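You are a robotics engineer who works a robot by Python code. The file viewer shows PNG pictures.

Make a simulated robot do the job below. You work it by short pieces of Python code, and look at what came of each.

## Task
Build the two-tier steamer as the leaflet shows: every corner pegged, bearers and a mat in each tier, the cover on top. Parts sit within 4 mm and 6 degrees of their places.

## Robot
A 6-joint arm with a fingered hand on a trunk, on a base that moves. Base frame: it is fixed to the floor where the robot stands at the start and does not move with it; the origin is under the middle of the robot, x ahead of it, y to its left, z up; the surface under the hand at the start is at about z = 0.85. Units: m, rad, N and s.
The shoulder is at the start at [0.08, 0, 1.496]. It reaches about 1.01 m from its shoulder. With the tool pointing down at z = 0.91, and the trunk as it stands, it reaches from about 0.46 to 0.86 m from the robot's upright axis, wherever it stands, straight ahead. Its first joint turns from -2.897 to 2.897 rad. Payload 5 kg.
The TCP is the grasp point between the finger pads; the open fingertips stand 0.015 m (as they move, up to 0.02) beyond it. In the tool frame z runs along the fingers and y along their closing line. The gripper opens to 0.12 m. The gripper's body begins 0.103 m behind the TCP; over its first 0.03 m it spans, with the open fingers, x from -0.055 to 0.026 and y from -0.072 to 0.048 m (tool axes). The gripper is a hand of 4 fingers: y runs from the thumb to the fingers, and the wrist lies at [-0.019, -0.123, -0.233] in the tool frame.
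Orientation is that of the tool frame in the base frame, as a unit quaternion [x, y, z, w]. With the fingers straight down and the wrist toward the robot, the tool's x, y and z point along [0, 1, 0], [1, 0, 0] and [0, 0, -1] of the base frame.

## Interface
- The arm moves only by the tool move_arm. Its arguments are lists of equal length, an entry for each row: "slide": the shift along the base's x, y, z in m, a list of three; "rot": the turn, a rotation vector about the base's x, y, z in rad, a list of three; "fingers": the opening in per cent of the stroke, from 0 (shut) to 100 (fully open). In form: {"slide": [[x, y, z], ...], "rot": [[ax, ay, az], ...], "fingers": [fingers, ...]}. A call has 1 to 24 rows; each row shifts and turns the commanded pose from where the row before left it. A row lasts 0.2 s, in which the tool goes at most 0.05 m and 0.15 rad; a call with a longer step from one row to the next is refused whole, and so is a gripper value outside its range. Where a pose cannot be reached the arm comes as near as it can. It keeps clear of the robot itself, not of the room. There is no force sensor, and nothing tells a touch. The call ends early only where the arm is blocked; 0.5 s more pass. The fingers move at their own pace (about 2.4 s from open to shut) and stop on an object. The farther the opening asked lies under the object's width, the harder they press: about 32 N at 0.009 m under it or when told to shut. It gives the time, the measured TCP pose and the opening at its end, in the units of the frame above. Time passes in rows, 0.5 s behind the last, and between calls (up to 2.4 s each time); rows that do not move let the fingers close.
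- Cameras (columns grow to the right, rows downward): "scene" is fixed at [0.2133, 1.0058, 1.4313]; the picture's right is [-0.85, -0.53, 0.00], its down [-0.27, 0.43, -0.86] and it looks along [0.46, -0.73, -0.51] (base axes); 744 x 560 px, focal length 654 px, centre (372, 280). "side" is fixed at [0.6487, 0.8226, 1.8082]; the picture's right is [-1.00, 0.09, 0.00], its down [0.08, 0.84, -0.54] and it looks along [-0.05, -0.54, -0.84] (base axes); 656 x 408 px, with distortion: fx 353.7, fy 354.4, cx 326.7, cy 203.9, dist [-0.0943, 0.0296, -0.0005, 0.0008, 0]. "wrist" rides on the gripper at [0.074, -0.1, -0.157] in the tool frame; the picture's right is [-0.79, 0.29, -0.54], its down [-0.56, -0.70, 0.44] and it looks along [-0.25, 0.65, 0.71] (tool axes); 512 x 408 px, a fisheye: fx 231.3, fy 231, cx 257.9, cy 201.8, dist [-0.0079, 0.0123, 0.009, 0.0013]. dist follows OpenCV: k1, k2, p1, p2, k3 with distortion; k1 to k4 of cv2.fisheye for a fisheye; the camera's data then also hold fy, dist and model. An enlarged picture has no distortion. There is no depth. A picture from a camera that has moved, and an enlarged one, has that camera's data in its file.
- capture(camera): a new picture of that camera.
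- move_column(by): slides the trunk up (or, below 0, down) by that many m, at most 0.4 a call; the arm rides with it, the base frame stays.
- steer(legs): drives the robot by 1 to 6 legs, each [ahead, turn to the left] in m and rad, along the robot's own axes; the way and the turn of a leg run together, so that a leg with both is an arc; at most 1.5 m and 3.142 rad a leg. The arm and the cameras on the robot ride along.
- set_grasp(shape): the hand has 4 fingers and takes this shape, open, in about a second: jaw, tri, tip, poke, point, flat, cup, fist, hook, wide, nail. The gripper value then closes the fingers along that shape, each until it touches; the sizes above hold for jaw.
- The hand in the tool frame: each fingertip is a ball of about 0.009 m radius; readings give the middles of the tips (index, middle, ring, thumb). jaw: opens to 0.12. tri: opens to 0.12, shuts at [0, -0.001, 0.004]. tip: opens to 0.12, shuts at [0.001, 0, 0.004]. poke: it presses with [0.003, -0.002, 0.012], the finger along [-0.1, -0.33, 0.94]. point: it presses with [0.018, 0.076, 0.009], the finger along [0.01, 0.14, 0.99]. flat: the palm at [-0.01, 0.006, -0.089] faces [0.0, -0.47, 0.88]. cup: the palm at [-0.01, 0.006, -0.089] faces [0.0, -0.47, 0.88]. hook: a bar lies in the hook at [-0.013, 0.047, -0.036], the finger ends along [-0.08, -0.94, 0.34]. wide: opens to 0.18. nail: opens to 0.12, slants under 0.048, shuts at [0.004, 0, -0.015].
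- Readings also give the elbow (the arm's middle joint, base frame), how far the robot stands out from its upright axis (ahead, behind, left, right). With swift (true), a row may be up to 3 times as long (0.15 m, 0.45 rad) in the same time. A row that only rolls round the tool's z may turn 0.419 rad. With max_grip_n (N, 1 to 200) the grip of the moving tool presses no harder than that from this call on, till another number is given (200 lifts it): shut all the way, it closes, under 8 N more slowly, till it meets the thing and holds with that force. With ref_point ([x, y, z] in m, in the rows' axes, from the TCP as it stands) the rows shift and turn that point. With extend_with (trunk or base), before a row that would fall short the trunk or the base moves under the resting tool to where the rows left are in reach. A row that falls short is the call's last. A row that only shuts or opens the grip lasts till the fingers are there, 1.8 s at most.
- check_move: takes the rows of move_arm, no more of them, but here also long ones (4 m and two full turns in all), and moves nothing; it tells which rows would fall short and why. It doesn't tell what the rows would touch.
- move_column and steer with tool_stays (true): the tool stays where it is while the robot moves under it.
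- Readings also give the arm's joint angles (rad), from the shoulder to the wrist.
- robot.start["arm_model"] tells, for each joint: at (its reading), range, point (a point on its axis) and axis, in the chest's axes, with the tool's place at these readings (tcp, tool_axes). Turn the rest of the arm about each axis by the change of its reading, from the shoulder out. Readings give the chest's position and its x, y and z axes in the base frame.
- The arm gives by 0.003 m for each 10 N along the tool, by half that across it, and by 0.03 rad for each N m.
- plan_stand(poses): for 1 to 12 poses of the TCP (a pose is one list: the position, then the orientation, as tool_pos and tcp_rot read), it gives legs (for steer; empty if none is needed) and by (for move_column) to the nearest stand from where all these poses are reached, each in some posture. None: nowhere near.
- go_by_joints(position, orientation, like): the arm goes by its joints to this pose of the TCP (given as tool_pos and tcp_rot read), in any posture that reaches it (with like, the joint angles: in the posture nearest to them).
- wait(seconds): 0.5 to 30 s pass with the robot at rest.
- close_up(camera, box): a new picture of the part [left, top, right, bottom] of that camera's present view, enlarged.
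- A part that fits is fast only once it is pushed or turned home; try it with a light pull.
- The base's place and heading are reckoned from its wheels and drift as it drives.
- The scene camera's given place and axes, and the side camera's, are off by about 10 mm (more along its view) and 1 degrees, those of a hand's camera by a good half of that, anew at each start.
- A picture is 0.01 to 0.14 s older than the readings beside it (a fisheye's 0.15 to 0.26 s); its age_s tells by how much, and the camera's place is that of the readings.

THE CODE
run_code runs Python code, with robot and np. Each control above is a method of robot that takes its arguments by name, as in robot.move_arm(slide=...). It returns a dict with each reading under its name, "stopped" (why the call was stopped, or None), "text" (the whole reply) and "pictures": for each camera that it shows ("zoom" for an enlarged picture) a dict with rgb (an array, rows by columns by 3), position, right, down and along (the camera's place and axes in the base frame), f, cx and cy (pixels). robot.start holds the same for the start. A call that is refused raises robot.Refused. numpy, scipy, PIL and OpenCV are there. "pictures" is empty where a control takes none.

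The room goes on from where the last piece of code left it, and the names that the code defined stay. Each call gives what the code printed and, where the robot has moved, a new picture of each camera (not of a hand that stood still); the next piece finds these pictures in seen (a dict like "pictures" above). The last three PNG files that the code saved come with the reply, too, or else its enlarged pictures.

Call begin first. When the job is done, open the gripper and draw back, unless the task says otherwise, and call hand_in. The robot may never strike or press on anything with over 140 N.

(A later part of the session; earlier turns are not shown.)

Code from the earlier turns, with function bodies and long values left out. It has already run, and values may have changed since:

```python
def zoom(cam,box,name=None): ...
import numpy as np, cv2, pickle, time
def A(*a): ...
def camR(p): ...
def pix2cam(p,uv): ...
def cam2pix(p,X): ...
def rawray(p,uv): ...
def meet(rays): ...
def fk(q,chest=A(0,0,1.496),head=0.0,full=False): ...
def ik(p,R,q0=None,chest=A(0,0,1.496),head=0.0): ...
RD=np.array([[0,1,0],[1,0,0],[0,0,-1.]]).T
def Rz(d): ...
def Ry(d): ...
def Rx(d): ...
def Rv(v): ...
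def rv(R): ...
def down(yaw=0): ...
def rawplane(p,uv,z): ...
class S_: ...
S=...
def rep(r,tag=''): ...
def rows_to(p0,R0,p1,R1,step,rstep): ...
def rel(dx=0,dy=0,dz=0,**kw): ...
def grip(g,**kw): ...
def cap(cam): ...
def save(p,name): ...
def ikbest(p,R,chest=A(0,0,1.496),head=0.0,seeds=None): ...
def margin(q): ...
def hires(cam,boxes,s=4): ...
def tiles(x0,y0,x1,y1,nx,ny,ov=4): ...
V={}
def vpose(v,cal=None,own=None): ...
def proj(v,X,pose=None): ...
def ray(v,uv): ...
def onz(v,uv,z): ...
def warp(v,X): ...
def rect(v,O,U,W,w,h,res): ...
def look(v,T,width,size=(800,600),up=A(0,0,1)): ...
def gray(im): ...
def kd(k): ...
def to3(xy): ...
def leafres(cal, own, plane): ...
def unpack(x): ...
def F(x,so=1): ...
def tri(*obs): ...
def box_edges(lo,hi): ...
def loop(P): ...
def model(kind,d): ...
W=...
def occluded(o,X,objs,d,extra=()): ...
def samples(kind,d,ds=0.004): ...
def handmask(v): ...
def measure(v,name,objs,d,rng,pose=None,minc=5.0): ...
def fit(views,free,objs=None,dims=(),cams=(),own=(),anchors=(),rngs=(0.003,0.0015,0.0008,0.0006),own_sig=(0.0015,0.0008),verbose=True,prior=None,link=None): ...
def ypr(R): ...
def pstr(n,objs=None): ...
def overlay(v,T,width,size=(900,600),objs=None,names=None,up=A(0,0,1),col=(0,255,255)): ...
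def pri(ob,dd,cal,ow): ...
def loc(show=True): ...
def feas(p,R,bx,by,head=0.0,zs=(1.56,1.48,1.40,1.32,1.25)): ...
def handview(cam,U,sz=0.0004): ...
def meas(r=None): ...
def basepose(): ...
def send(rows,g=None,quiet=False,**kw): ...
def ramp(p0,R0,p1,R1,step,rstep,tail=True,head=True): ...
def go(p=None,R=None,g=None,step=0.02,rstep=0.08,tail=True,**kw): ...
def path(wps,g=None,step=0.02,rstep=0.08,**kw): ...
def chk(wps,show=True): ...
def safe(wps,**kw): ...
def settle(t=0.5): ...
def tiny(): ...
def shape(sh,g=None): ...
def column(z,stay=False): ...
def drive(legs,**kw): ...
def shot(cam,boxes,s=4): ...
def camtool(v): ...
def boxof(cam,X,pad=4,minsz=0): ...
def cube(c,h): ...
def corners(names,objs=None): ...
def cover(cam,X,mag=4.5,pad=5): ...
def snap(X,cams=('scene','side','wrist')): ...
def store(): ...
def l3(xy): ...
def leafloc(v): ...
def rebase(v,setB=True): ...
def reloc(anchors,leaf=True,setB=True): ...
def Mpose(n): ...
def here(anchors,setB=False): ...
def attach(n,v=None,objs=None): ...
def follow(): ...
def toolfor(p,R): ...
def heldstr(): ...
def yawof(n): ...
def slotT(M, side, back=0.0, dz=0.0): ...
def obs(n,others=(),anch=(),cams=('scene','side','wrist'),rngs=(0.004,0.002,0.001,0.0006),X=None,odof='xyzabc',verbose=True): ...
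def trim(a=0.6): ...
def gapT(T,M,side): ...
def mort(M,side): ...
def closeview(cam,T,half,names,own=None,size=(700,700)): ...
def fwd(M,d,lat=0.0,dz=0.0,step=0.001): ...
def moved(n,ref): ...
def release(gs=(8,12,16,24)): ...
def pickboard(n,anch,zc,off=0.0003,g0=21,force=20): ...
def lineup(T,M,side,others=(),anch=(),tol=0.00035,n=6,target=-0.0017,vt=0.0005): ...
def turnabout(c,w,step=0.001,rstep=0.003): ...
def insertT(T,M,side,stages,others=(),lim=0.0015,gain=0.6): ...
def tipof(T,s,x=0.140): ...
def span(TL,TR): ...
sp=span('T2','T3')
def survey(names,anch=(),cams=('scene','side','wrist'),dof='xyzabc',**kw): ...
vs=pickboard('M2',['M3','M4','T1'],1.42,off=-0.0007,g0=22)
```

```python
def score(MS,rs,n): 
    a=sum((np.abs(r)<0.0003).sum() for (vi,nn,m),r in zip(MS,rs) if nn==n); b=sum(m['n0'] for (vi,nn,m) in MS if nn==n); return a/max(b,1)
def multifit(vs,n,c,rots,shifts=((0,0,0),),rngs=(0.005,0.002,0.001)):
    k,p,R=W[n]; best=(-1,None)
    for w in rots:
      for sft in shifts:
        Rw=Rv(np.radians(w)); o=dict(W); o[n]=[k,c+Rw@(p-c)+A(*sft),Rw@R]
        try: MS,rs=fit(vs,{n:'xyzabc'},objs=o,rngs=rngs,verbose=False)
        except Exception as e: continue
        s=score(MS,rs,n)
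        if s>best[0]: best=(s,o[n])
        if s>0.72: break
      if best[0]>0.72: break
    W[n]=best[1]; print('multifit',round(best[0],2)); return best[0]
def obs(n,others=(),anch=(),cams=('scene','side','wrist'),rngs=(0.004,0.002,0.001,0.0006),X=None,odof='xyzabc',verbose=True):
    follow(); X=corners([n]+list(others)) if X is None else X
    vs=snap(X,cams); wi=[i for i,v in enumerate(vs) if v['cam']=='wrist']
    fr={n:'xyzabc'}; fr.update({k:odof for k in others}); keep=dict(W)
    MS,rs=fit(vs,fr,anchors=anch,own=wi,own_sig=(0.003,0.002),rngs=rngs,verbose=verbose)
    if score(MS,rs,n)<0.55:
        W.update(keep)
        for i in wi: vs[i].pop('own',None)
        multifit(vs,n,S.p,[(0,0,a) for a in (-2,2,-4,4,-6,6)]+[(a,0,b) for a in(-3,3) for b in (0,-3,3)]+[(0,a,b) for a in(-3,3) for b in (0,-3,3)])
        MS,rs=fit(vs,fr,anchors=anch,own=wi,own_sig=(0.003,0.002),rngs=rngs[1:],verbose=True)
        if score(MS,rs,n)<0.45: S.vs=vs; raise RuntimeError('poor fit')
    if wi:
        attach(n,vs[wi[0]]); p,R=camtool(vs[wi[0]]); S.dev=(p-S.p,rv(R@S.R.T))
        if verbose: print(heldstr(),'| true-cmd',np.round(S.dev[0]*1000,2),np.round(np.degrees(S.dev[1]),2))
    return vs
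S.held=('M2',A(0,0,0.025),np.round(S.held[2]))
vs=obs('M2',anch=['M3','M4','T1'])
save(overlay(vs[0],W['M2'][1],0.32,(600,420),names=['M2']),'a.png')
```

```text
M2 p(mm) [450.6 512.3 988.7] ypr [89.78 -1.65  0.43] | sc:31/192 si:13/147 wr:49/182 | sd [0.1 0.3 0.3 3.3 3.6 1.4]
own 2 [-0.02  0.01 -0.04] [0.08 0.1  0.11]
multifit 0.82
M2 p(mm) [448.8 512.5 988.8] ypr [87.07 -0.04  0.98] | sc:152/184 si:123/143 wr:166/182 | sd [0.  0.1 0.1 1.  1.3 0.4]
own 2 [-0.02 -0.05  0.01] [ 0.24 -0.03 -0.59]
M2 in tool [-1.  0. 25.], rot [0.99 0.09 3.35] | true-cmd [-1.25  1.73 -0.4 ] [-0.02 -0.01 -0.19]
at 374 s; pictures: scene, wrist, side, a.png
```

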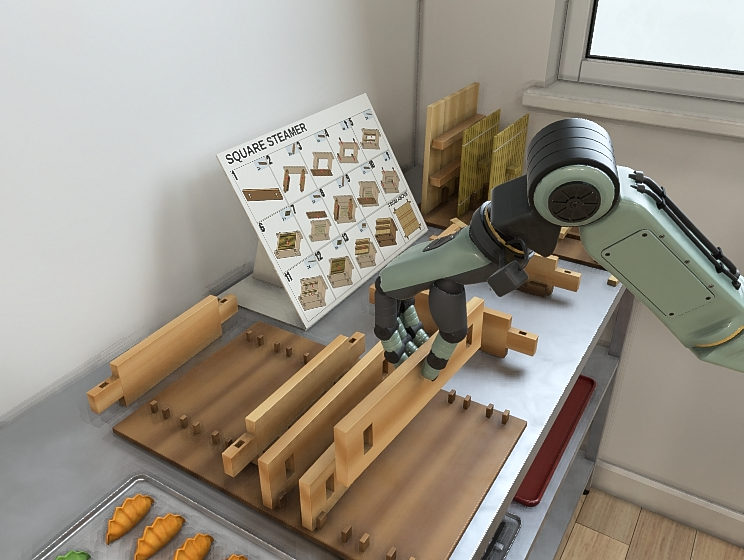

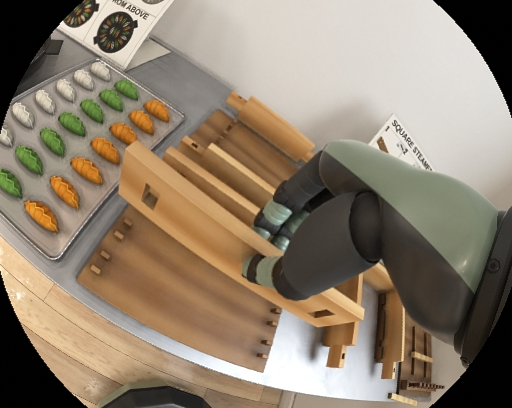

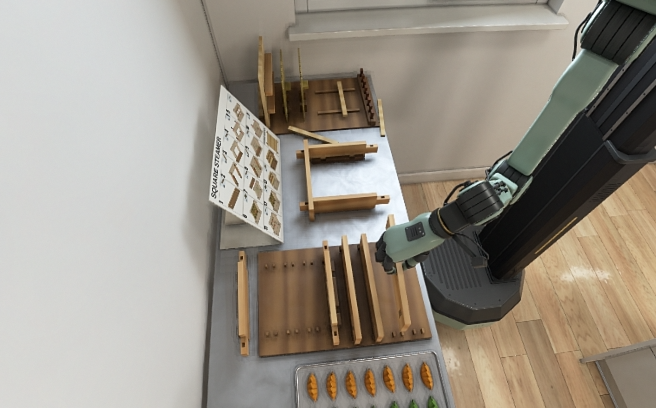

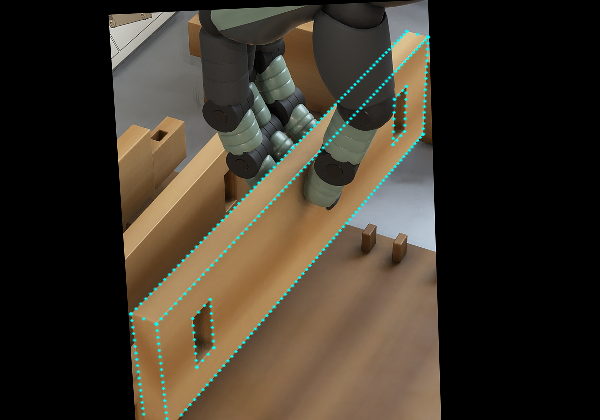

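```python
trim(0.6)
def slotM(TL,TR,back=0.0,dz=0.0,dyaw=0.0,lat=0.0):
    a=tipof(TL,-1,0.105); b=tipof(TR,-1,0.105); d=a-b; yw=np.degrees(np.arctan2(d[1],d[0])); Rb=Rz(yw-90)
    ax=(W[TL][2][:,0]*np.sign(W[TL][2][0,0])+W[TR][2][:,0]*np.sign(W[TR][2][0,0]))/2; ax[2]=0
    return (a+b)/2-ax*back+Rb@A(0,lat,dz),Rz(yw+dyaw)
def gapM(M,TL,TR):
    k,pm,Rm=W[M]; Rb=Rm@Rz(-90) if abs(yawof(M)-90)<45 else Rm@Rz(90); out=[]
    for T,side in ((TL,1),(TR,-1)):
        c=pm+Rb@A(0,side*0.105,0); tip=Rb.T@(tipof(T,-1)-c); sh=Rb.T@(tipof(T,-1,0.098)-c); depth=0.007-tip[0]
        a=np.clip((depth-0.007)/0.042,0,1); x=tip*(1-a)+sh*a
        out.append(A(depth,x[1],x[2]))
    print('%s on tenons: L depth %.1f lat %.2f vert %.2f | R depth %.1f lat %.2f vert %.2f | ypr'%((M,)+tuple(np.concatenate(out)*1000)),np.round(ypr(Rb),2))
    return out
pM,RM=slotM('T2','T3',back=0.042+0.014,dz=0.015); tp,tR=toolfor(pM,RM)
safe([((0.44,0.30,1.01),tR)])
column(1.32,stay=True)
wps=[((tp[0],tp[1],1.0),tR),(tp,tR)]
chk(wps+[(tp-A(0,0,0.016),tR)])
```

```text
t=377.7 p [0.4402 0.3001 1.0089] err mm [ 0.2  0.1 -1.1] rot err deg [-0.17  0.42  0.16] w 0.0079 
column 1.342 t=379.5 p [0.4406 0.3002 1.0093] err mm [ 0.6  0.2 -0.7] rot err deg [ 0.33 -0.06  0.16] w 0.0083 
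would fall short: row 1 (row 1: joint 5 at its end (1 is at the shoulder); short by 0.012 m and 0.0 rad; another posture of the arm reaches the last pose; with extend_with the robot looks for a place from which the rows are in reach)
at 380 s; pictures: scene, wrist, side
```

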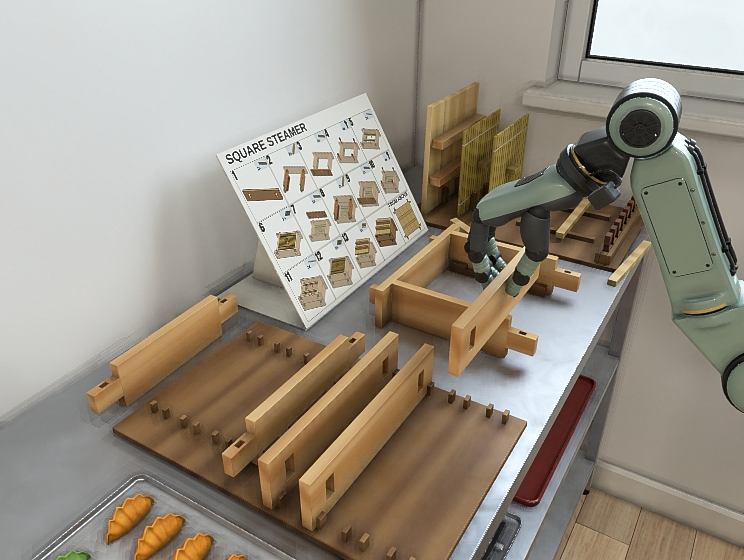

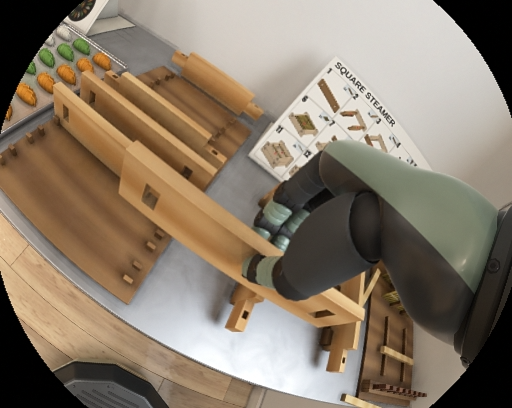

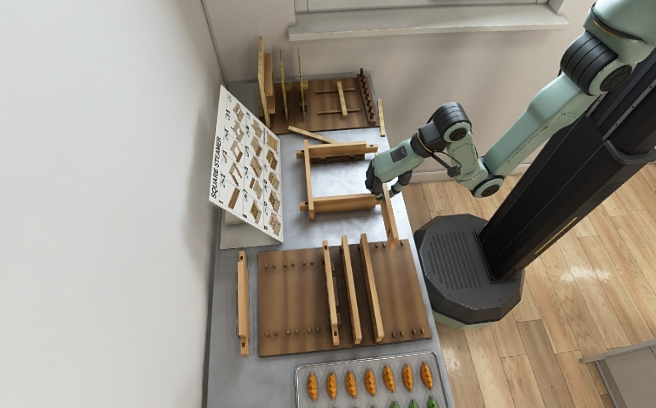

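```python
p0,R0=S.p.copy(),S.R.copy()
drive([[-0.06,0]],tool_stays=True); print(S.p-p0)
column(1.40,stay=True)
chk(wps+[(tp-A(0,0,0.016),tR)])
wps=[((tp[0]-0.004,tp[1],1.0),tR),(tp+A(-0.004,0,0.03),tR)]
safe(wps)
vs=obs('M2',anch=['T2','T3','M1','M3','M4']); rebase(vs[2],True); gapM('M2','T2','T3')
save(overlay(vs[0],(0.42,0.13,0.9),0.32,(700,480),names=['M2','T2','T3']),'a.png')
```

```text
drive [-0.1669, 0.2124, 0.016] None tool [0.4364 0.3004 1.0093]
[-0.0036  0.0004 -0.0007]
column 1.399 t=383.1 p [0.4361 0.3003 1.009 ] err mm [-0.3 -0.1 -0.3] rot err deg [0. 0. 0.] w 0.0083 
every row is in reach
 t=387.0 p [0.377  0.1329 0.9553] err mm [0.9 0.6 1.2] rot err deg [-0.15  0.09 -0.33] w 0.0083 
M2 p(mm) [378.6 130.6 930.3] ypr [89.13  0.66 -0.12] | sc:129/155 si:85/144 wr:166/182 | sd [0.1 0.1 0.2 1.5 1.3 0.7]
own 2 [ 0.06 -0.05 -0.26] [ 0.93  0.16 -0.85]
M2 in tool [-0.9  0.1 25.1], rot [ 1.01 -0.2   3.85] | true-cmd [ 1.86 -0.58  1.26] [-0.38 -0.13 -0.56]
true-cmd [ 1.86 -0.58  1.26] [-0.38 -0.13 -0.56]
BT -0.5369299503864032 [ 0.004  -0.0039  0.    ]
M2 on tenons: L depth -14.0 lat 2.53 vert -45.10 | R depth -17.8 lat 0.97 vert -47.20 | ypr [-0.87 -0.12 -0.66]
at 388 s; pictures: scene, wrist, side, a.png
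```

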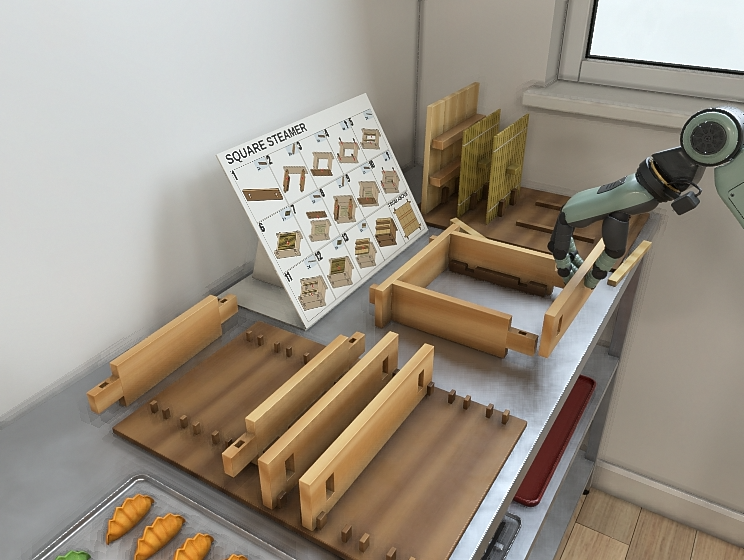

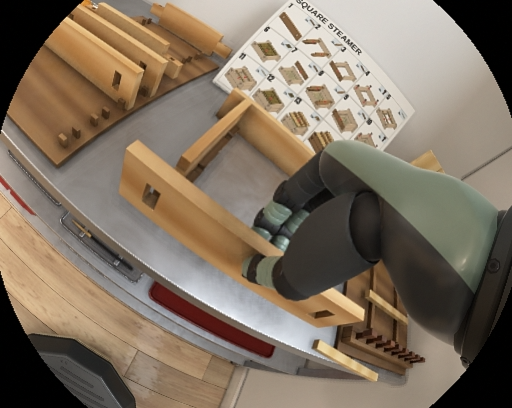

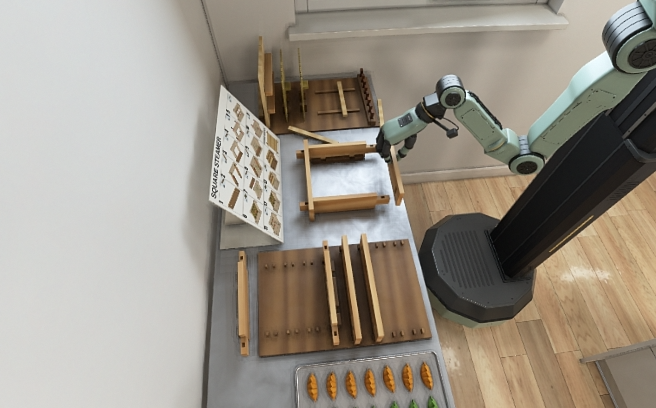

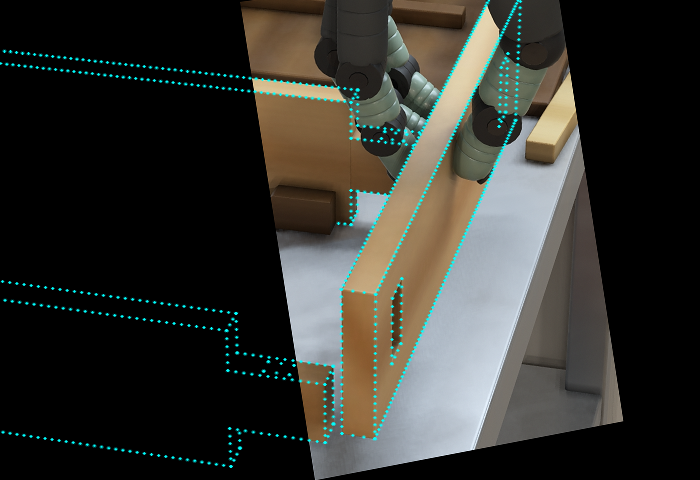

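```python
U1=['T2','T3','M1']
def obsM(M,U,**kw):
    vs=obs(M,U,odof='xyc',verbose=False,**kw); print('   ',heldstr(),'dev',np.round(S.dev[0]*1000,1)); return vs,gapM(M,U[0],U[1])
go(*toolfor(*slotM('T2','T3',back=0.042+0.010,dz=0.002,dyaw=1.5,lat=-0.0008)),step=0.004,rstep=0.005)
vs,g=obsM('M2',U1); trim(0.6)
go(*toolfor(*slotM('T2','T3',back=0.042+0.007,dz=-0.0004,dyaw=1.5,lat=-0.0008)),step=0.001,rstep=0.002)
vs,g=obsM('M2',U1); span('T2','T3')
save(overlay(vs[2],(0.40,0.13,0.9),0.4,(900,500),names=['M2','T2','T3']),'a.png')
```

```text
t=390.6 p [0.3833 0.1319 0.9118] err mm [-0.7  0.6  0.5] rot err deg [ 0.19 -0.04 -0.07] w 0.0079 
    M2 in tool [-1.2 -0.  25. ], rot [ 0.9  -0.43  3.86] dev [-0.8  0.4  0.5]
M2 on tenons: L depth -14.1 lat 1.22 vert -2.57 | R depth -8.1 lat -0.53 vert -2.67 | ypr [ 1.89 -0.08 -0.12]
 t=392.5 p [0.3868 0.1304 0.9091] err mm [-0.4 -1.3  0.4] rot err deg [-0.04 -0.16  0.  ] w 0.008 
    M2 in tool [-1.2 -0.1 24.8], rot [ 1.04 -0.28  3.85] dev [-0.1 -0.8  0.3]
M2 on tenons: L depth -10.1 lat 2.18 vert -0.25 | R depth -4.3 lat 0.50 vert 0.10 | ypr [ 1.9  -0.03 -0.  ]
near tips [401.2 237.5 884. ] [402.4  25.7 884.3] span 211.76 at shoulders 211.43
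at 393 s; pictures: scene, wrist, side, a.png
```

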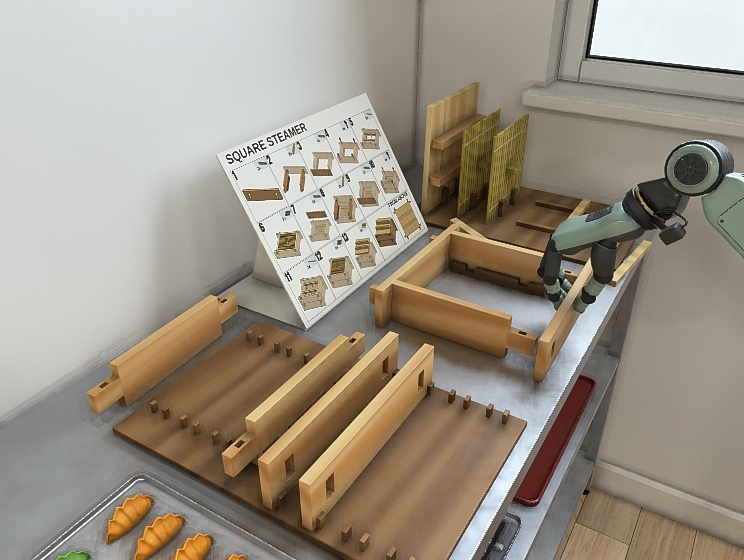

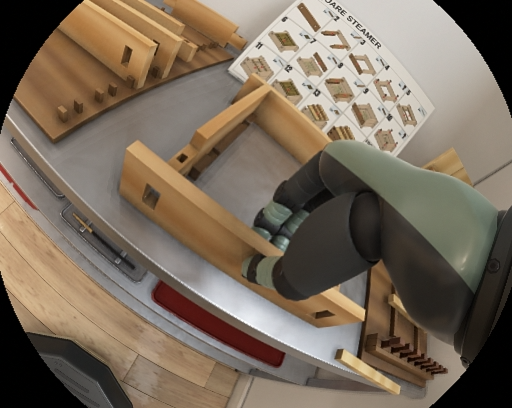

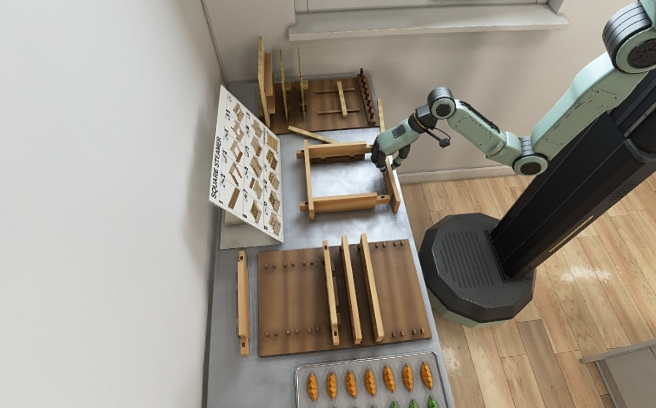

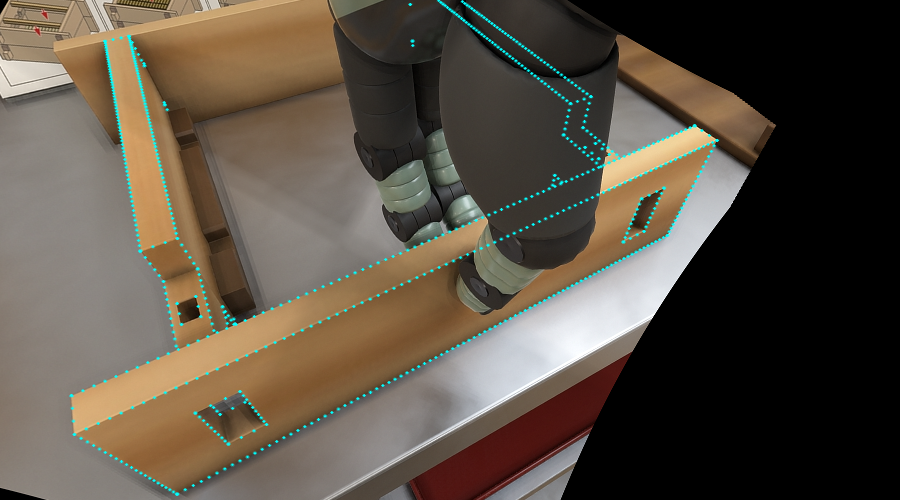

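```python
def fwdU(U,d,lat=0.0,dz=0.0,step=0.001):
    ax=(W[U[0]][2][:,0]*np.sign(W[U[0]][2][0,0])+W[U[1]][2][:,0]*np.sign(W[U[1]][2][0,0]))/2; ax[2]=0
    go(S.p+ax*d+A(-ax[1],ax[0],0)*lat+A(0,0,dz),step=step,tail=False,quiet=True)
fwdU(U1,0.0027,lat=0.0001); vs,g=obsM('M2',U1)
for i in range(5):
    if abs(g[1][1])<0.00035: break
    fwdU(U1,-0.0016-g[1][0],lat=0.7*g[1][1]); vs,g=obsM('M2',U1)
if abs(g[1][1])<0.00035:
    fwdU(U1,0.003-g[1][0],lat=0.5*g[1][1]); vs,g=obsM('M2',U1)
span('T2','T3'); gapT('T3','M1',-1); tiny()
```

```text
M2 in tool [-1.3 -0.4 24.7], rot [ 1.81 -0.24  3.83] dev [-1.1 -0.7  0.3]
M2 on tenons: L depth -8.8 lat 2.11 vert -0.09 | R depth -2.7 lat 0.47 vert 0.21 | ypr [1.9  0.83 0.01]
    M2 in tool [-0.8 -0.4 24.7], rot [ 1.1  -0.28  2.78] dev [-0.4 -0.4  0.2]
M2 on tenons: L depth -8.9 lat 0.74 vert -0.22 | R depth 0.9 lat -0.77 vert 0.06 | ypr [ 2.91  0.12 -0.01]
    M2 in tool [-0.8 -0.2 24.9], rot [ 0.57 -0.29  2.45] dev [0.8 0.1 0.4]
M2 on tenons: L depth -10.6 lat 0.61 vert -0.41 | R depth 0.4 lat -0.25 vert -0.03 | ypr [ 3.3  -0.46 -0.02]
    M2 in tool [-0.8 -0.4 24.8], rot [ 0.97 -0.27  2.38] dev [-0.5 -0.1  0.3]
M2 on tenons: L depth -9.7 lat 1.05 vert -0.24 | R depth 1.6 lat 0.21 vert 0.10 | ypr [ 3.36 -0.03 -0.  ]
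near tips [401.2 237.5 884. ] [402.3  26.3 884.3] span 211.14 at shoulders 210.92
T3 in M1: tip depth 42.1 (home 42)  lat -0.13 vert -0.01 | shoulder lat -0.36 vert 0.08 | yaw,pitch,roll [0.31 0.12 0.13]
at 398 s; pictures: scene, wrist, side, t.png
```

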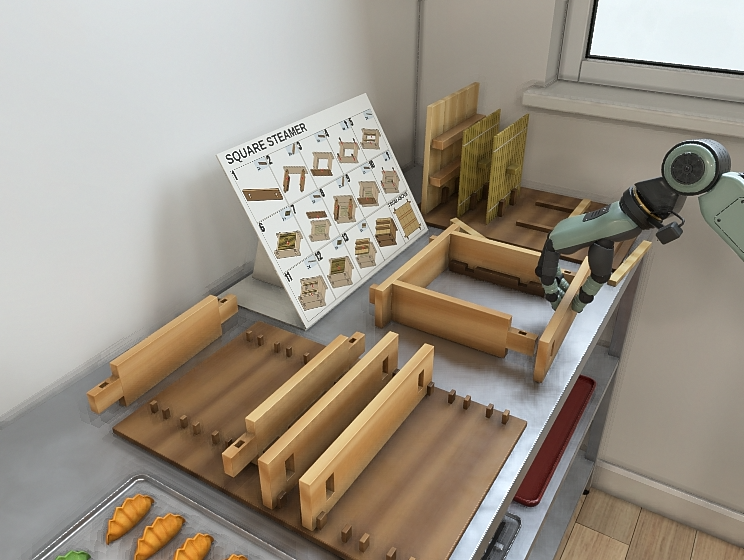

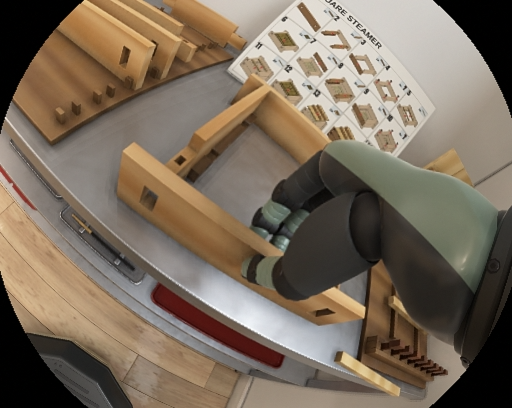

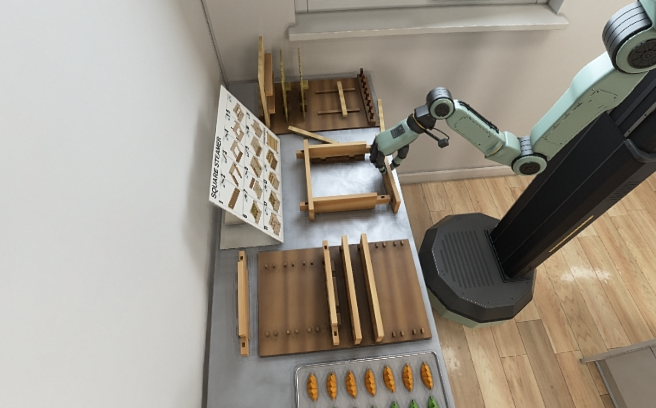

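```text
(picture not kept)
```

```python
fwdU(U1,0.004,lat=0.0004); vs,g=obsM('M2',U1)
fwdU(U1,0.0005,lat=g[0][1]+0.0003); vs,g=obsM('M2',U1); span('T2','T3')
tiny()
```

```text
M2 in tool [-0.8 -0.4 24.9], rot [ 0.96 -0.28  2.26] dev [-0.  -0.1  0.4]
M2 on tenons: L depth -5.5 lat 0.80 vert -0.27 | R depth 6.3 lat 0.13 vert 0.07 | ypr [ 3.5  -0.04 -0.01]
    M2 in tool [-1.  -0.3 24.9], rot [ 0.31 -0.3   2.44] dev [-0.3  0.1  0.5]
M2 on tenons: L depth -4.7 lat -0.26 vert -0.48 | R depth 6.4 lat -0.08 vert -0.05 | ypr [ 3.32 -0.7  -0.02]
near tips [401.3 237.5 884. ] [402.3  27.4 884.3] span 210.12 at shoulders 210.08
at 401 s; pictures: scene, wrist, side, t.png
```

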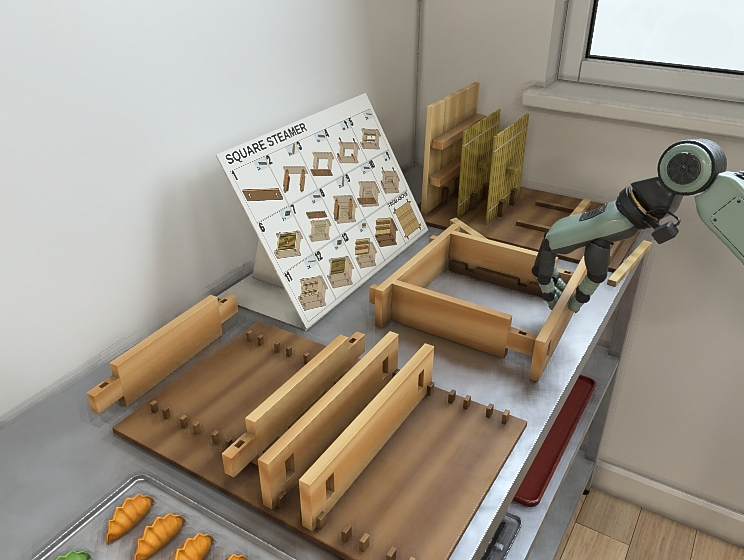

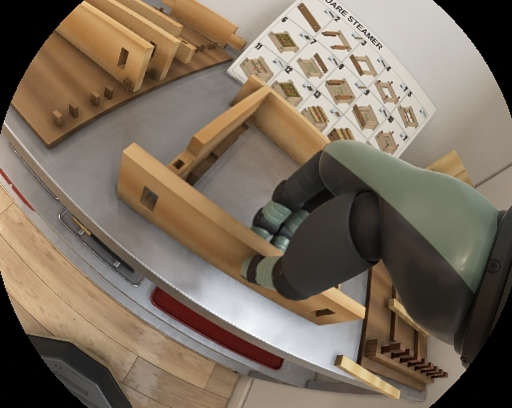

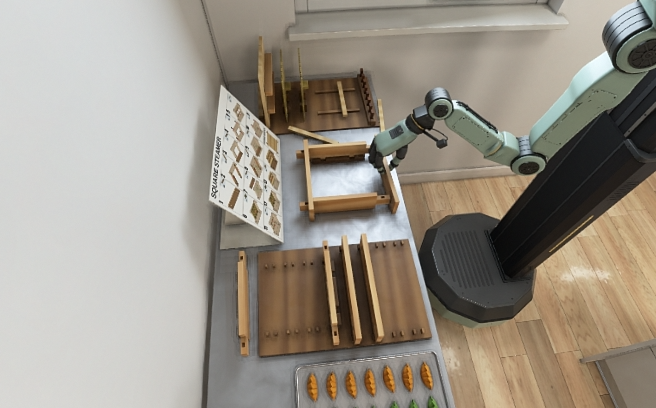

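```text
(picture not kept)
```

```python
def moveheld(p,R,keepz=True,step=0.001,rstep=0.004):
    # shift and yaw the held part from its last measured pose
    n=S.held[0]; k,p0,R0=W[n]; dy=rv(R@R0.T)[2]; Rw=Rv([0,0,dy]); d=p-p0
    if keepz: d[2]=0
    go(p0+d+Rw@(S.p-p0),Rw@S.R,step=step,rstep=rstep,tail=False,quiet=True)
def poseM(U,dL,dR,lat=0.0):
    return slotM(U[0],U[1],back=0.042-(dL+dR)/2,dyaw=np.degrees((dR-dL)/0.21),lat=lat)
moveheld(*poseM(U1,-0.0015,0.005)); vs,g=obsM('M2',U1)
for i in range(4):
    if abs(g[0][1])<0.0004 or g[0][0]>0.0005: break
    fwdU(U1,0.0003,lat=0.8*g[0][1]); vs,g=obsM('M2',U1)
moveheld(*poseM(U1,0.003,0.005)); vs,g=obsM('M2',U1); span('T2','T3'); gapT('T2','M1',1); gapT('T3','M1',-1); print(pstr('M1')); tiny()
```

```text
M2 in tool [-1.1 -0.3 24.9], rot [ 0.34 -0.67  2.04] dev [-0.5 -0.7  0.6]
M2 on tenons: L depth -3.4 lat 0.45 vert -0.39 | R depth 6.0 lat 0.35 vert -0.05 | ypr [ 2.83 -0.42 -0.02]
    M2 in tool [-1.1 -0.4 25. ], rot [ 0.58 -0.66  2.27] dev [ 0.  -0.6  0.5]
M2 on tenons: L depth -2.1 lat 0.14 vert -0.26 | R depth 6.2 lat 0.08 vert 0.01 | ypr [ 2.55 -0.17 -0.03]
    M2 in tool [-1.1 -0.4 24.9], rot [ 0.41 -0.45  2.05] dev [-0.2 -0.4  0.5]
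M2 on tenons: L depth 2.7 lat -0.06 vert -0.34 | R depth 5.1 lat -0.34 vert -0.05 | ypr [ 0.89 -0.27 -0.02]
near tips [401.2 237.5 884. ] [402.1  27.2 884.3] span 210.30 at shoulders 210.23
T2 in M1: tip depth 42.1 (home 42)  lat -0.46 vert -0.06 | shoulder lat -0.45 vert 0.00 | yaw,pitch,roll [-0.01  0.09  0.05]
T3 in M1: tip depth 41.9 (home 42)  lat -0.32 vert -0.01 | shoulder lat -0.37 vert 0.08 | yaw,pitch,roll [0.08 0.12 0.13]
M1 p(mm) [646.7 134.1 884.1] ypr [90.28  0.04 -0.1 ]
at 406 s; pictures: scene, wrist, side, t.png
```

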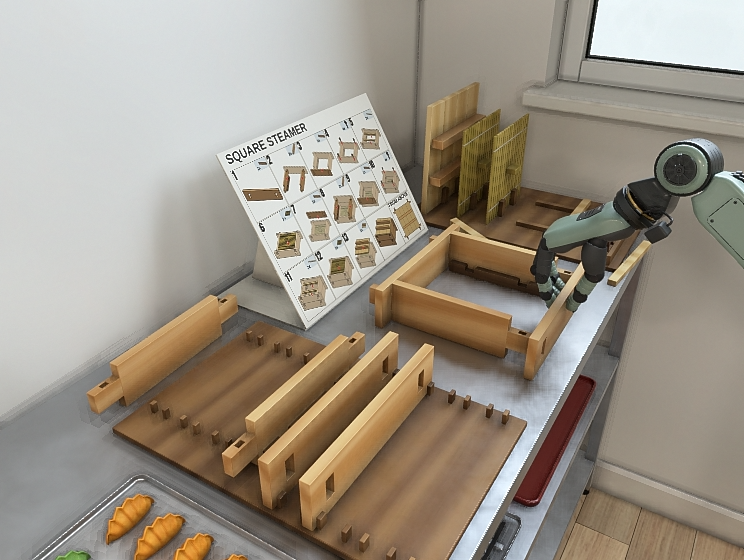

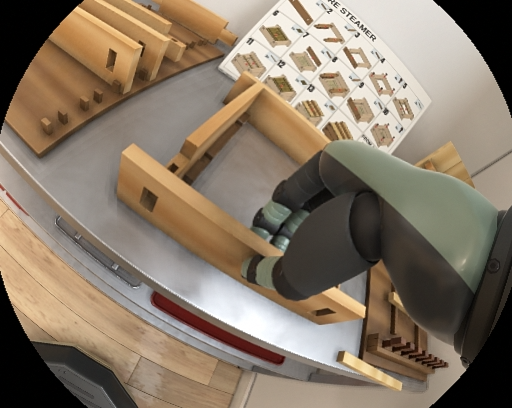

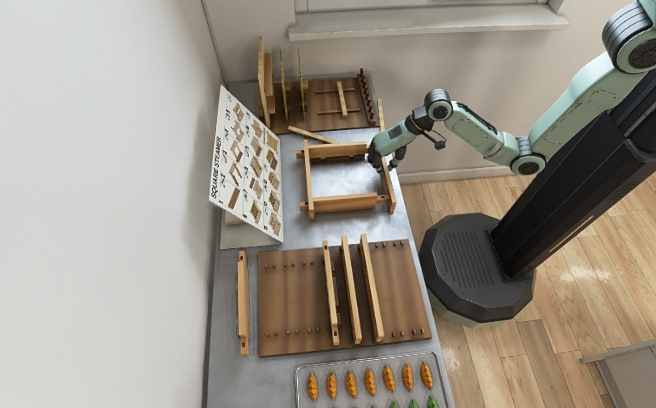

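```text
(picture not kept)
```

```python
def pushM(M,U,stages,lim=0.002):
    for d in stages:
        ref={n:list(W[n]) for n in U}
        moveheld(*poseM(U,d,d)); vs,g=obsM(M,U); m=max(moved(n,ref[n]) for n in U); print('    frame moved %.1f'%(m*1000))
        if m>lim: break
    return vs,g
vs,g=pushM('M2',U1,[0.012,0.022,0.032,0.040])
gapT('T2','M1',1); gapT('T3','M1',-1); tiny()
```

```text
M2 in tool [-1.2 -0.6 24.9], rot [ 0.87 -0.54  2.47] dev [-1.4  0.3  0.3]
M2 on tenons: L depth 11.0 lat -0.36 vert -0.15 | R depth 10.4 lat -0.36 vert 0.22 | ypr [ 0.1  -0.04  0.01]
    frame moved 0.5
    M2 in tool [-1.1 -0.6 24.7], rot [ 0.83 -0.56  2.63] dev [-1.5 -0.5  0.3]
M2 on tenons: L depth 22.5 lat 0.38 vert -0.30 | R depth 21.2 lat 0.27 vert -0.02 | ypr [-0.08 -0.07 -0.02]
    frame moved 0.5
    M2 in tool [-1.6 -0.7 24.6], rot [ 1.27 -0.59  3.89] dev [-0.1 -1.1  0.2]
M2 on tenons: L depth 36.3 lat 0.17 vert -0.30 | R depth 30.7 lat 0.17 vert 0.01 | ypr [-1.31  0.33 -0.01]
    frame moved 1.2
    M2 in tool [-1.7 -0.6 24.9], rot [ 1.82 -0.59  3.72] dev [-0.3 -1.   0.3]
M2 on tenons: L depth 39.5 lat 0.01 vert -0.20 | R depth 40.1 lat 0.16 vert 0.26 | ypr [0.35 0.96 0.03]
    frame moved 0.3
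T2 in M1: tip depth 42.0 (home 42)  lat -0.21 vert -0.06 | shoulder lat -0.43 vert 0.00 | yaw,pitch,roll [0.3  0.09 0.05]
T3 in M1: tip depth 41.8 (home 42)  lat 0.17 vert -0.01 | shoulder lat -0.09 vert 0.08 | yaw,pitch,roll [0.35 0.12 0.13]
at 417 s; pictures: scene, wrist, side, t.png
```

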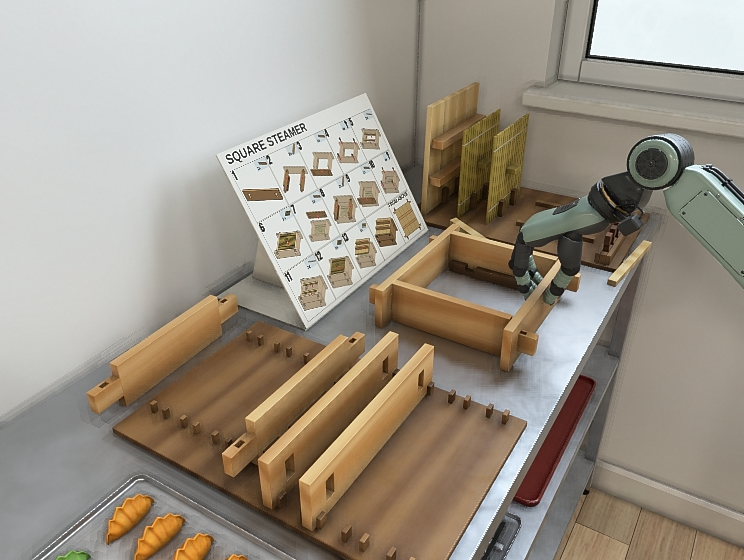

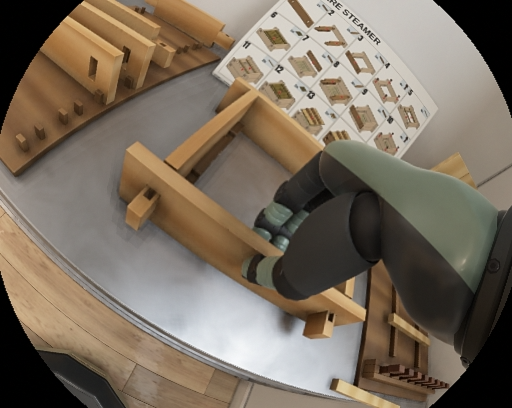

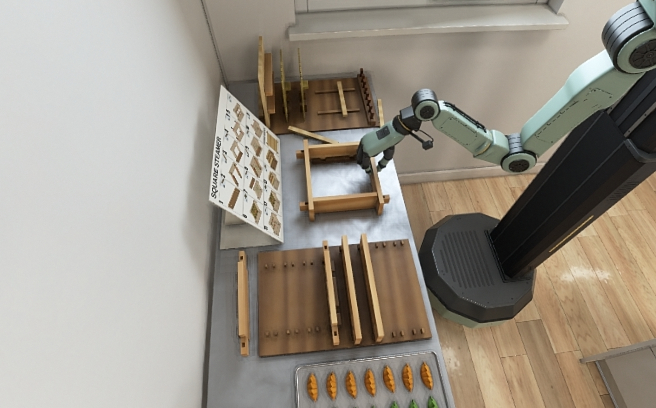

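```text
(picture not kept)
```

```python
fwdU(U1,0.004); vs,g=obsM('M2',U1); gapT('T2','M1',1); gapT('T3','M1',-1)
release(); rel(dz=0.05,step=0.005)
safe([((0.47,0.08,0.99),down(0))])
F1=['M1','M2','T2','T3']
vs=survey(F1); gapM('M2','T2','T3'); gapT('T2','M1',1); gapT('T3','M1',-1)
save(overlay(vs[2],(0.52,0.14,0.9),0.42,(800,700),names=F1),'a.png')
```

```text
M2 in tool [-1.7 -0.8 24.7], rot [ 1.79 -0.59  3.64] dev [-1.4 -0.9  0.2]
M2 on tenons: L depth 41.6 lat -0.01 vert -0.20 | R depth 41.9 lat 0.03 vert 0.21 | ypr [0.42 0.92 0.02]
T2 in M1: tip depth 42.0 (home 42)  lat -0.36 vert -0.06 | shoulder lat -0.46 vert 0.00 | yaw,pitch,roll [0.13 0.09 0.05]
T3 in M1: tip depth 41.8 (home 42)  lat 0.02 vert -0.01 | shoulder lat -0.14 vert 0.08 | yaw,pitch,roll [0.21 0.12 0.13]
open 0.0284 [[0.0081, 0.0231, 0.005], [-0.0135, 0.0239, 0.0048], [-0.0367, 0.0244, 0.0], [0.0008, -0.0234, 0.003]]
 t=425.1 p [0.4373 0.1338 0.9581] err mm [-1.5 -0.2 -0.6] rot err deg [ 0.29  0.18 -0.3 ] w 0.0284 
 t=427.4 p [0.4686 0.0782 0.9893] err mm [-1.4 -1.8 -0.7] rot err deg [ 0.24 -0.08 -0.21] w 0.0284 
M1 p(mm) [647.4 134.2 884.2] ypr [90.4   0.02 -0.08] | sc:133/148 si:159/180 wr:80/116 | sd [0.  0.1 0.1 0.9 1.4 0.4]
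M2 p(mm) [436.4 131.9 884.3] ypr [90.41  0.01 -0.06] | sc:160/169 si:129/149 wr:148/156 | sd [0.  0.1 0.1 1.  1.2 0.4]
T2 p(mm) [541.6 237.9 884.2] ypr [-179.47   -0.02   -0.06] | sc:128/153 si:137/170 wr:110/116 | sd [0.1 0.1 0.1 2.2 0.8 0.7]
T3 p(mm) [543.   27.8 884.3] ypr [ 0.6  -0.02  0.15] | sc:116/126 si:103/134 wr:60/85 | sd [0.1 0.2 0.1 3.5 1.1 1.3]
own 2 [-0.03  0.01  0.33] [ 0.35  0.59 -1.29]
true-cmd [ 0.14 -1.04 -0.47] [ 0.19 -0.13  0.07]
M2 on tenons: L depth 41.0 lat 0.03 vert -0.06 | R depth 41.1 lat -0.19 vert -0.03 | ypr [ 0.41 -0.06 -0.01]
T2 in M1: tip depth 42.0 (home 42)  lat -0.25 vert -0.03 | shoulder lat -0.34 vert 0.05 | yaw,pitch,roll [0.13 0.1  0.09]
T3 in M1: tip depth 41.9 (home 42)  lat -0.16 vert 0.13 | shoulder lat -0.31 vert 0.18 | yaw,pitch,roll [0.2  0.06 0.18]
at 428 s; pictures: scene, wrist, side, a.png
```

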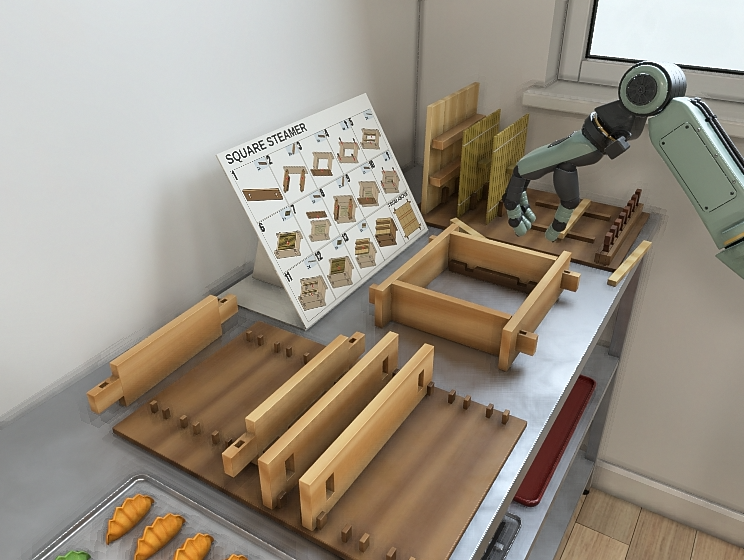

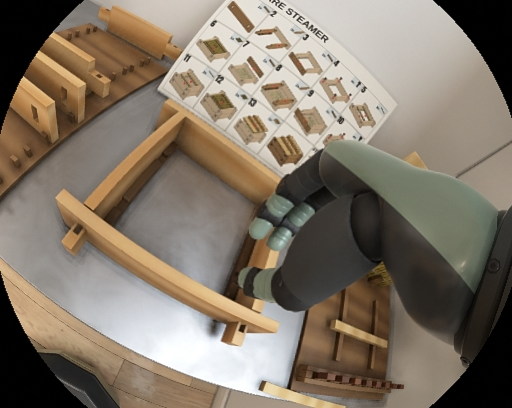

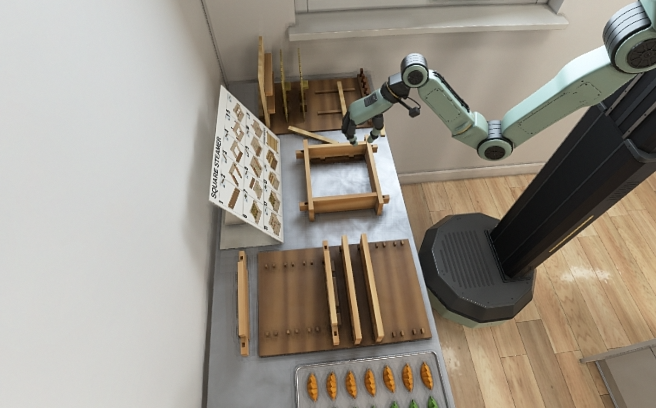

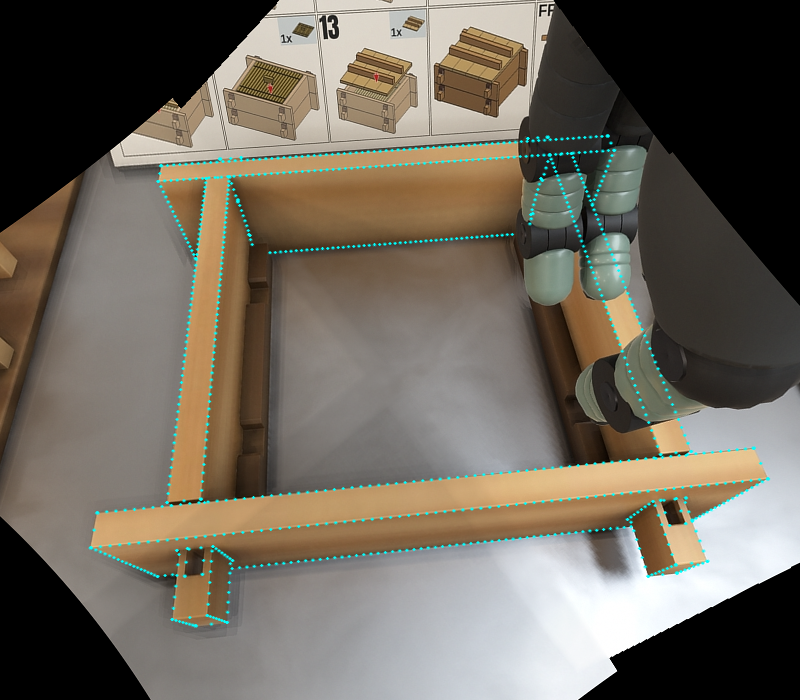

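```python
def thumbpush(M,over=0.0025,depth=0.028):
    grip(40,quiet=True); r=settle(); th=A(*r['fingertips'][3]); k,p,R=W[M]; Rb=Rz(yawof(M)%180-90); Rt=Rb@RD
    tgt=p+Rb@A(-0.007-0.009-0.005,0,0.035-depth); tp=tgt-Rt@th
    safe([(tp+A(0,0,0.07),Rt)]); go(tp,step=0.006)
    go(S.p+Rb@A(0.005+over,0,0),step=0.001,tail=False); go(S.p-Rb@A(0.006,0,0),step=0.002,tail=False); rel(dz=0.06,step=0.008)
thumbpush('M2')
safe([((0.47,0.06,0.985),down(0))])
vs=survey(F1); gapM('M2','T2','T3'); gapT('T2','M1',1); gapT('T3','M1',-1); store(); tiny()
```

```text
t=431.5 p [0.4466 0.1323 0.9635] err mm [-2.6 -0.  -0.8] rot err deg [-0.16  0.16 -0.13] w 0.047 
 t=435.3 p [0.4466 0.1328 0.8942] err mm [-2.6  0.5 -0.1] rot err deg [-0.16  0.16 -0.13] w 0.0471 
 t=437.2 p [0.4543 0.1326 0.894 ] err mm [-2.4  0.2 -0.3] rot err deg [-0.08  0.24 -0.13] w 0.0475 
 t=438.1 p [0.4497 0.1331 0.8944] err mm [-1.   0.8  0.1] rot err deg [-0.16  0.16 -0.13] w 0.0453 
 t=441.1 p [0.4497 0.1327 0.9542] err mm [-1.   0.4 -0.1] rot err deg [-0.16  0.16 -0.13] w 0.0476 
 t=443.4 p [0.4684 0.0592 0.9853] err mm [-1.6 -0.8  0.3] rot err deg [ 0.    0.16 -0.21] w 0.0476 
M1 p(mm) [647.4 134.1 884.2] ypr [90.4   0.03 -0.1 ] | sc:132/148 si:161/181 wr:92/126 | sd [0.  0.1 0.1 0.9 1.4 0.4]
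M2 p(mm) [436.4 131.8 884.3] ypr [90.41 -0.   -0.05] | sc:161/169 si:135/153 wr:149/156 | sd [0.  0.1 0.1 1.  1.2 0.4]
T2 p(mm) [541.6 237.8 884.2] ypr [-179.48   -0.03   -0.04] | sc:131/153 si:137/170 wr:105/118 | sd [0.1 0.1 0.1 2.3 0.8 0.7]
T3 p(mm) [543.   27.7 884.3] ypr [ 0.62 -0.03  0.18] | sc:117/126 si:113/142 wr:68/93 | sd [0.1 0.2 0.1 3.3 1.  1.2]
own 2 [ 0.04 -0.05  0.31] [0.19 0.37 0.56]
true-cmd [-0.91  0.43  0.31] [-0.11  0.24  0.06]
M2 on tenons: L depth 41.0 lat 0.02 vert -0.07 | R depth 41.1 lat -0.26 vert -0.07 | ypr [ 0.41 -0.05  0.  ]
T2 in M1: tip depth 42.0 (home 42)  lat -0.28 vert -0.05 | shoulder lat -0.36 vert 0.04 | yaw,pitch,roll [0.11 0.12 0.07]
T3 in M1: tip depth 41.9 (home 42)  lat -0.12 vert 0.08 | shoulder lat -0.28 vert 0.13 | yaw,pitch,roll [0.22 0.07 0.21]
at 444 s; pictures: scene, wrist, side, t.png
```

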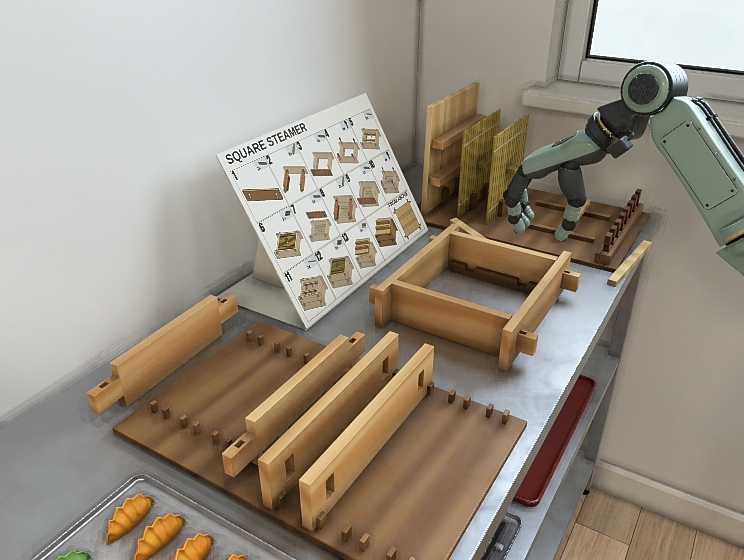

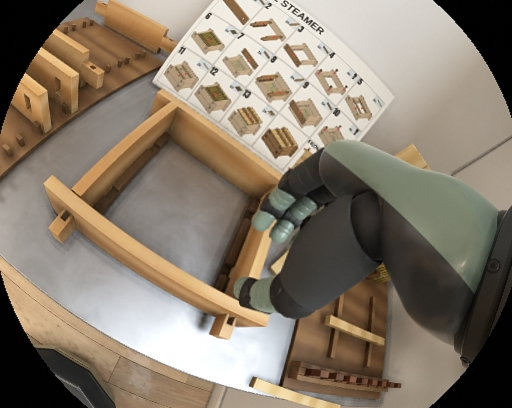

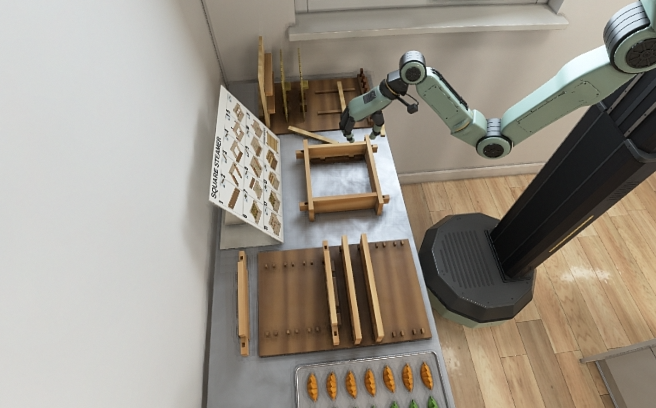

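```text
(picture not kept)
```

```python
def thumbpush(M,U,depth=0.028,Fr=None):
    grip(40,quiet=True); r=settle(); th=A(*r['fingertips'][3]); k,p,R=W[M]; Rb=Rz(yawof(M)%180-90); Rt=Rb@RD
    tgt=p+Rb@A(-0.007-0.009-0.005,0,0.035-depth); tp=tgt-Rt@th
    safe([(tp+A(0,0,0.07),Rt)]); go(tp,step=0.006,quiet=True)
    go(S.p+Rb@A(0.006,0,0),step=0.001,tail=False,quiet=True)
    for i in range(6):
        go(S.p+Rb@A(0.0015,0,0),step=0.001,tail=False,quiet=True)
        vs=snap(corners([M]+U),('scene','side')); fit(vs,{n:'xyc' for n in [M]+U},verbose=False,rngs=(0.002,0.001,0.0006)); g=gapM(M,U[0],U[1])
        if min(g[0][0],g[1][0])>0.0417: break
    go(S.p-Rb@A(0.008,0,0),step=0.002,tail=False,quiet=True); rel(dz=0.06,step=0.008)
thumbpush('M2',U1)
safe([((0.47,0.06,0.985),down(0))])
vs=survey(F1,verbose=False); gapM('M2','T2','T3'); gapT('T2','M1',1); gapT('T3','M1',-1); store(); tiny()
```

```text
t=447.1 p [0.4471 0.1315 0.9633] err mm [-2.3 -0.7 -1.1] rot err deg [ 0.16 -0.16 -0.13] w 0.0476 
M2 on tenons: L depth 42.2 lat 0.15 vert -0.07 | R depth 42.4 lat -0.10 vert -0.07 | ypr [ 0.42 -0.05  0.  ]
 t=457.2 p [0.4465 0.1315 0.9531] err mm [-2.4 -0.7 -1.3] rot err deg [-0.   -0.16 -0.13] w 0.0474 
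 t=459.5 p [0.4693 0.0606 0.9865] err mm [-0.7  0.6  1.5] rot err deg [ 0.24 -0.24 -0.05] w 0.0474 
true-cmd [-0.05  0.49  1.27] [ 0.2  -0.13  0.09]
M2 on tenons: L depth 42.3 lat 0.28 vert -0.05 | R depth 42.3 lat -0.02 vert -0.06 | ypr [ 0.41 -0.04  0.  ]
T2 in M1: tip depth 41.9 (home 42)  lat -0.24 vert -0.00 | shoulder lat -0.32 vert 0.09 | yaw,pitch,roll [0.11 0.12 0.12]
T3 in M1: tip depth 41.8 (home 42)  lat -0.16 vert 0.12 | shoulder lat -0.30 vert 0.17 | yaw,pitch,roll [0.2  0.06 0.23]
at 460 s; pictures: scene, wrist, side, t.png
```

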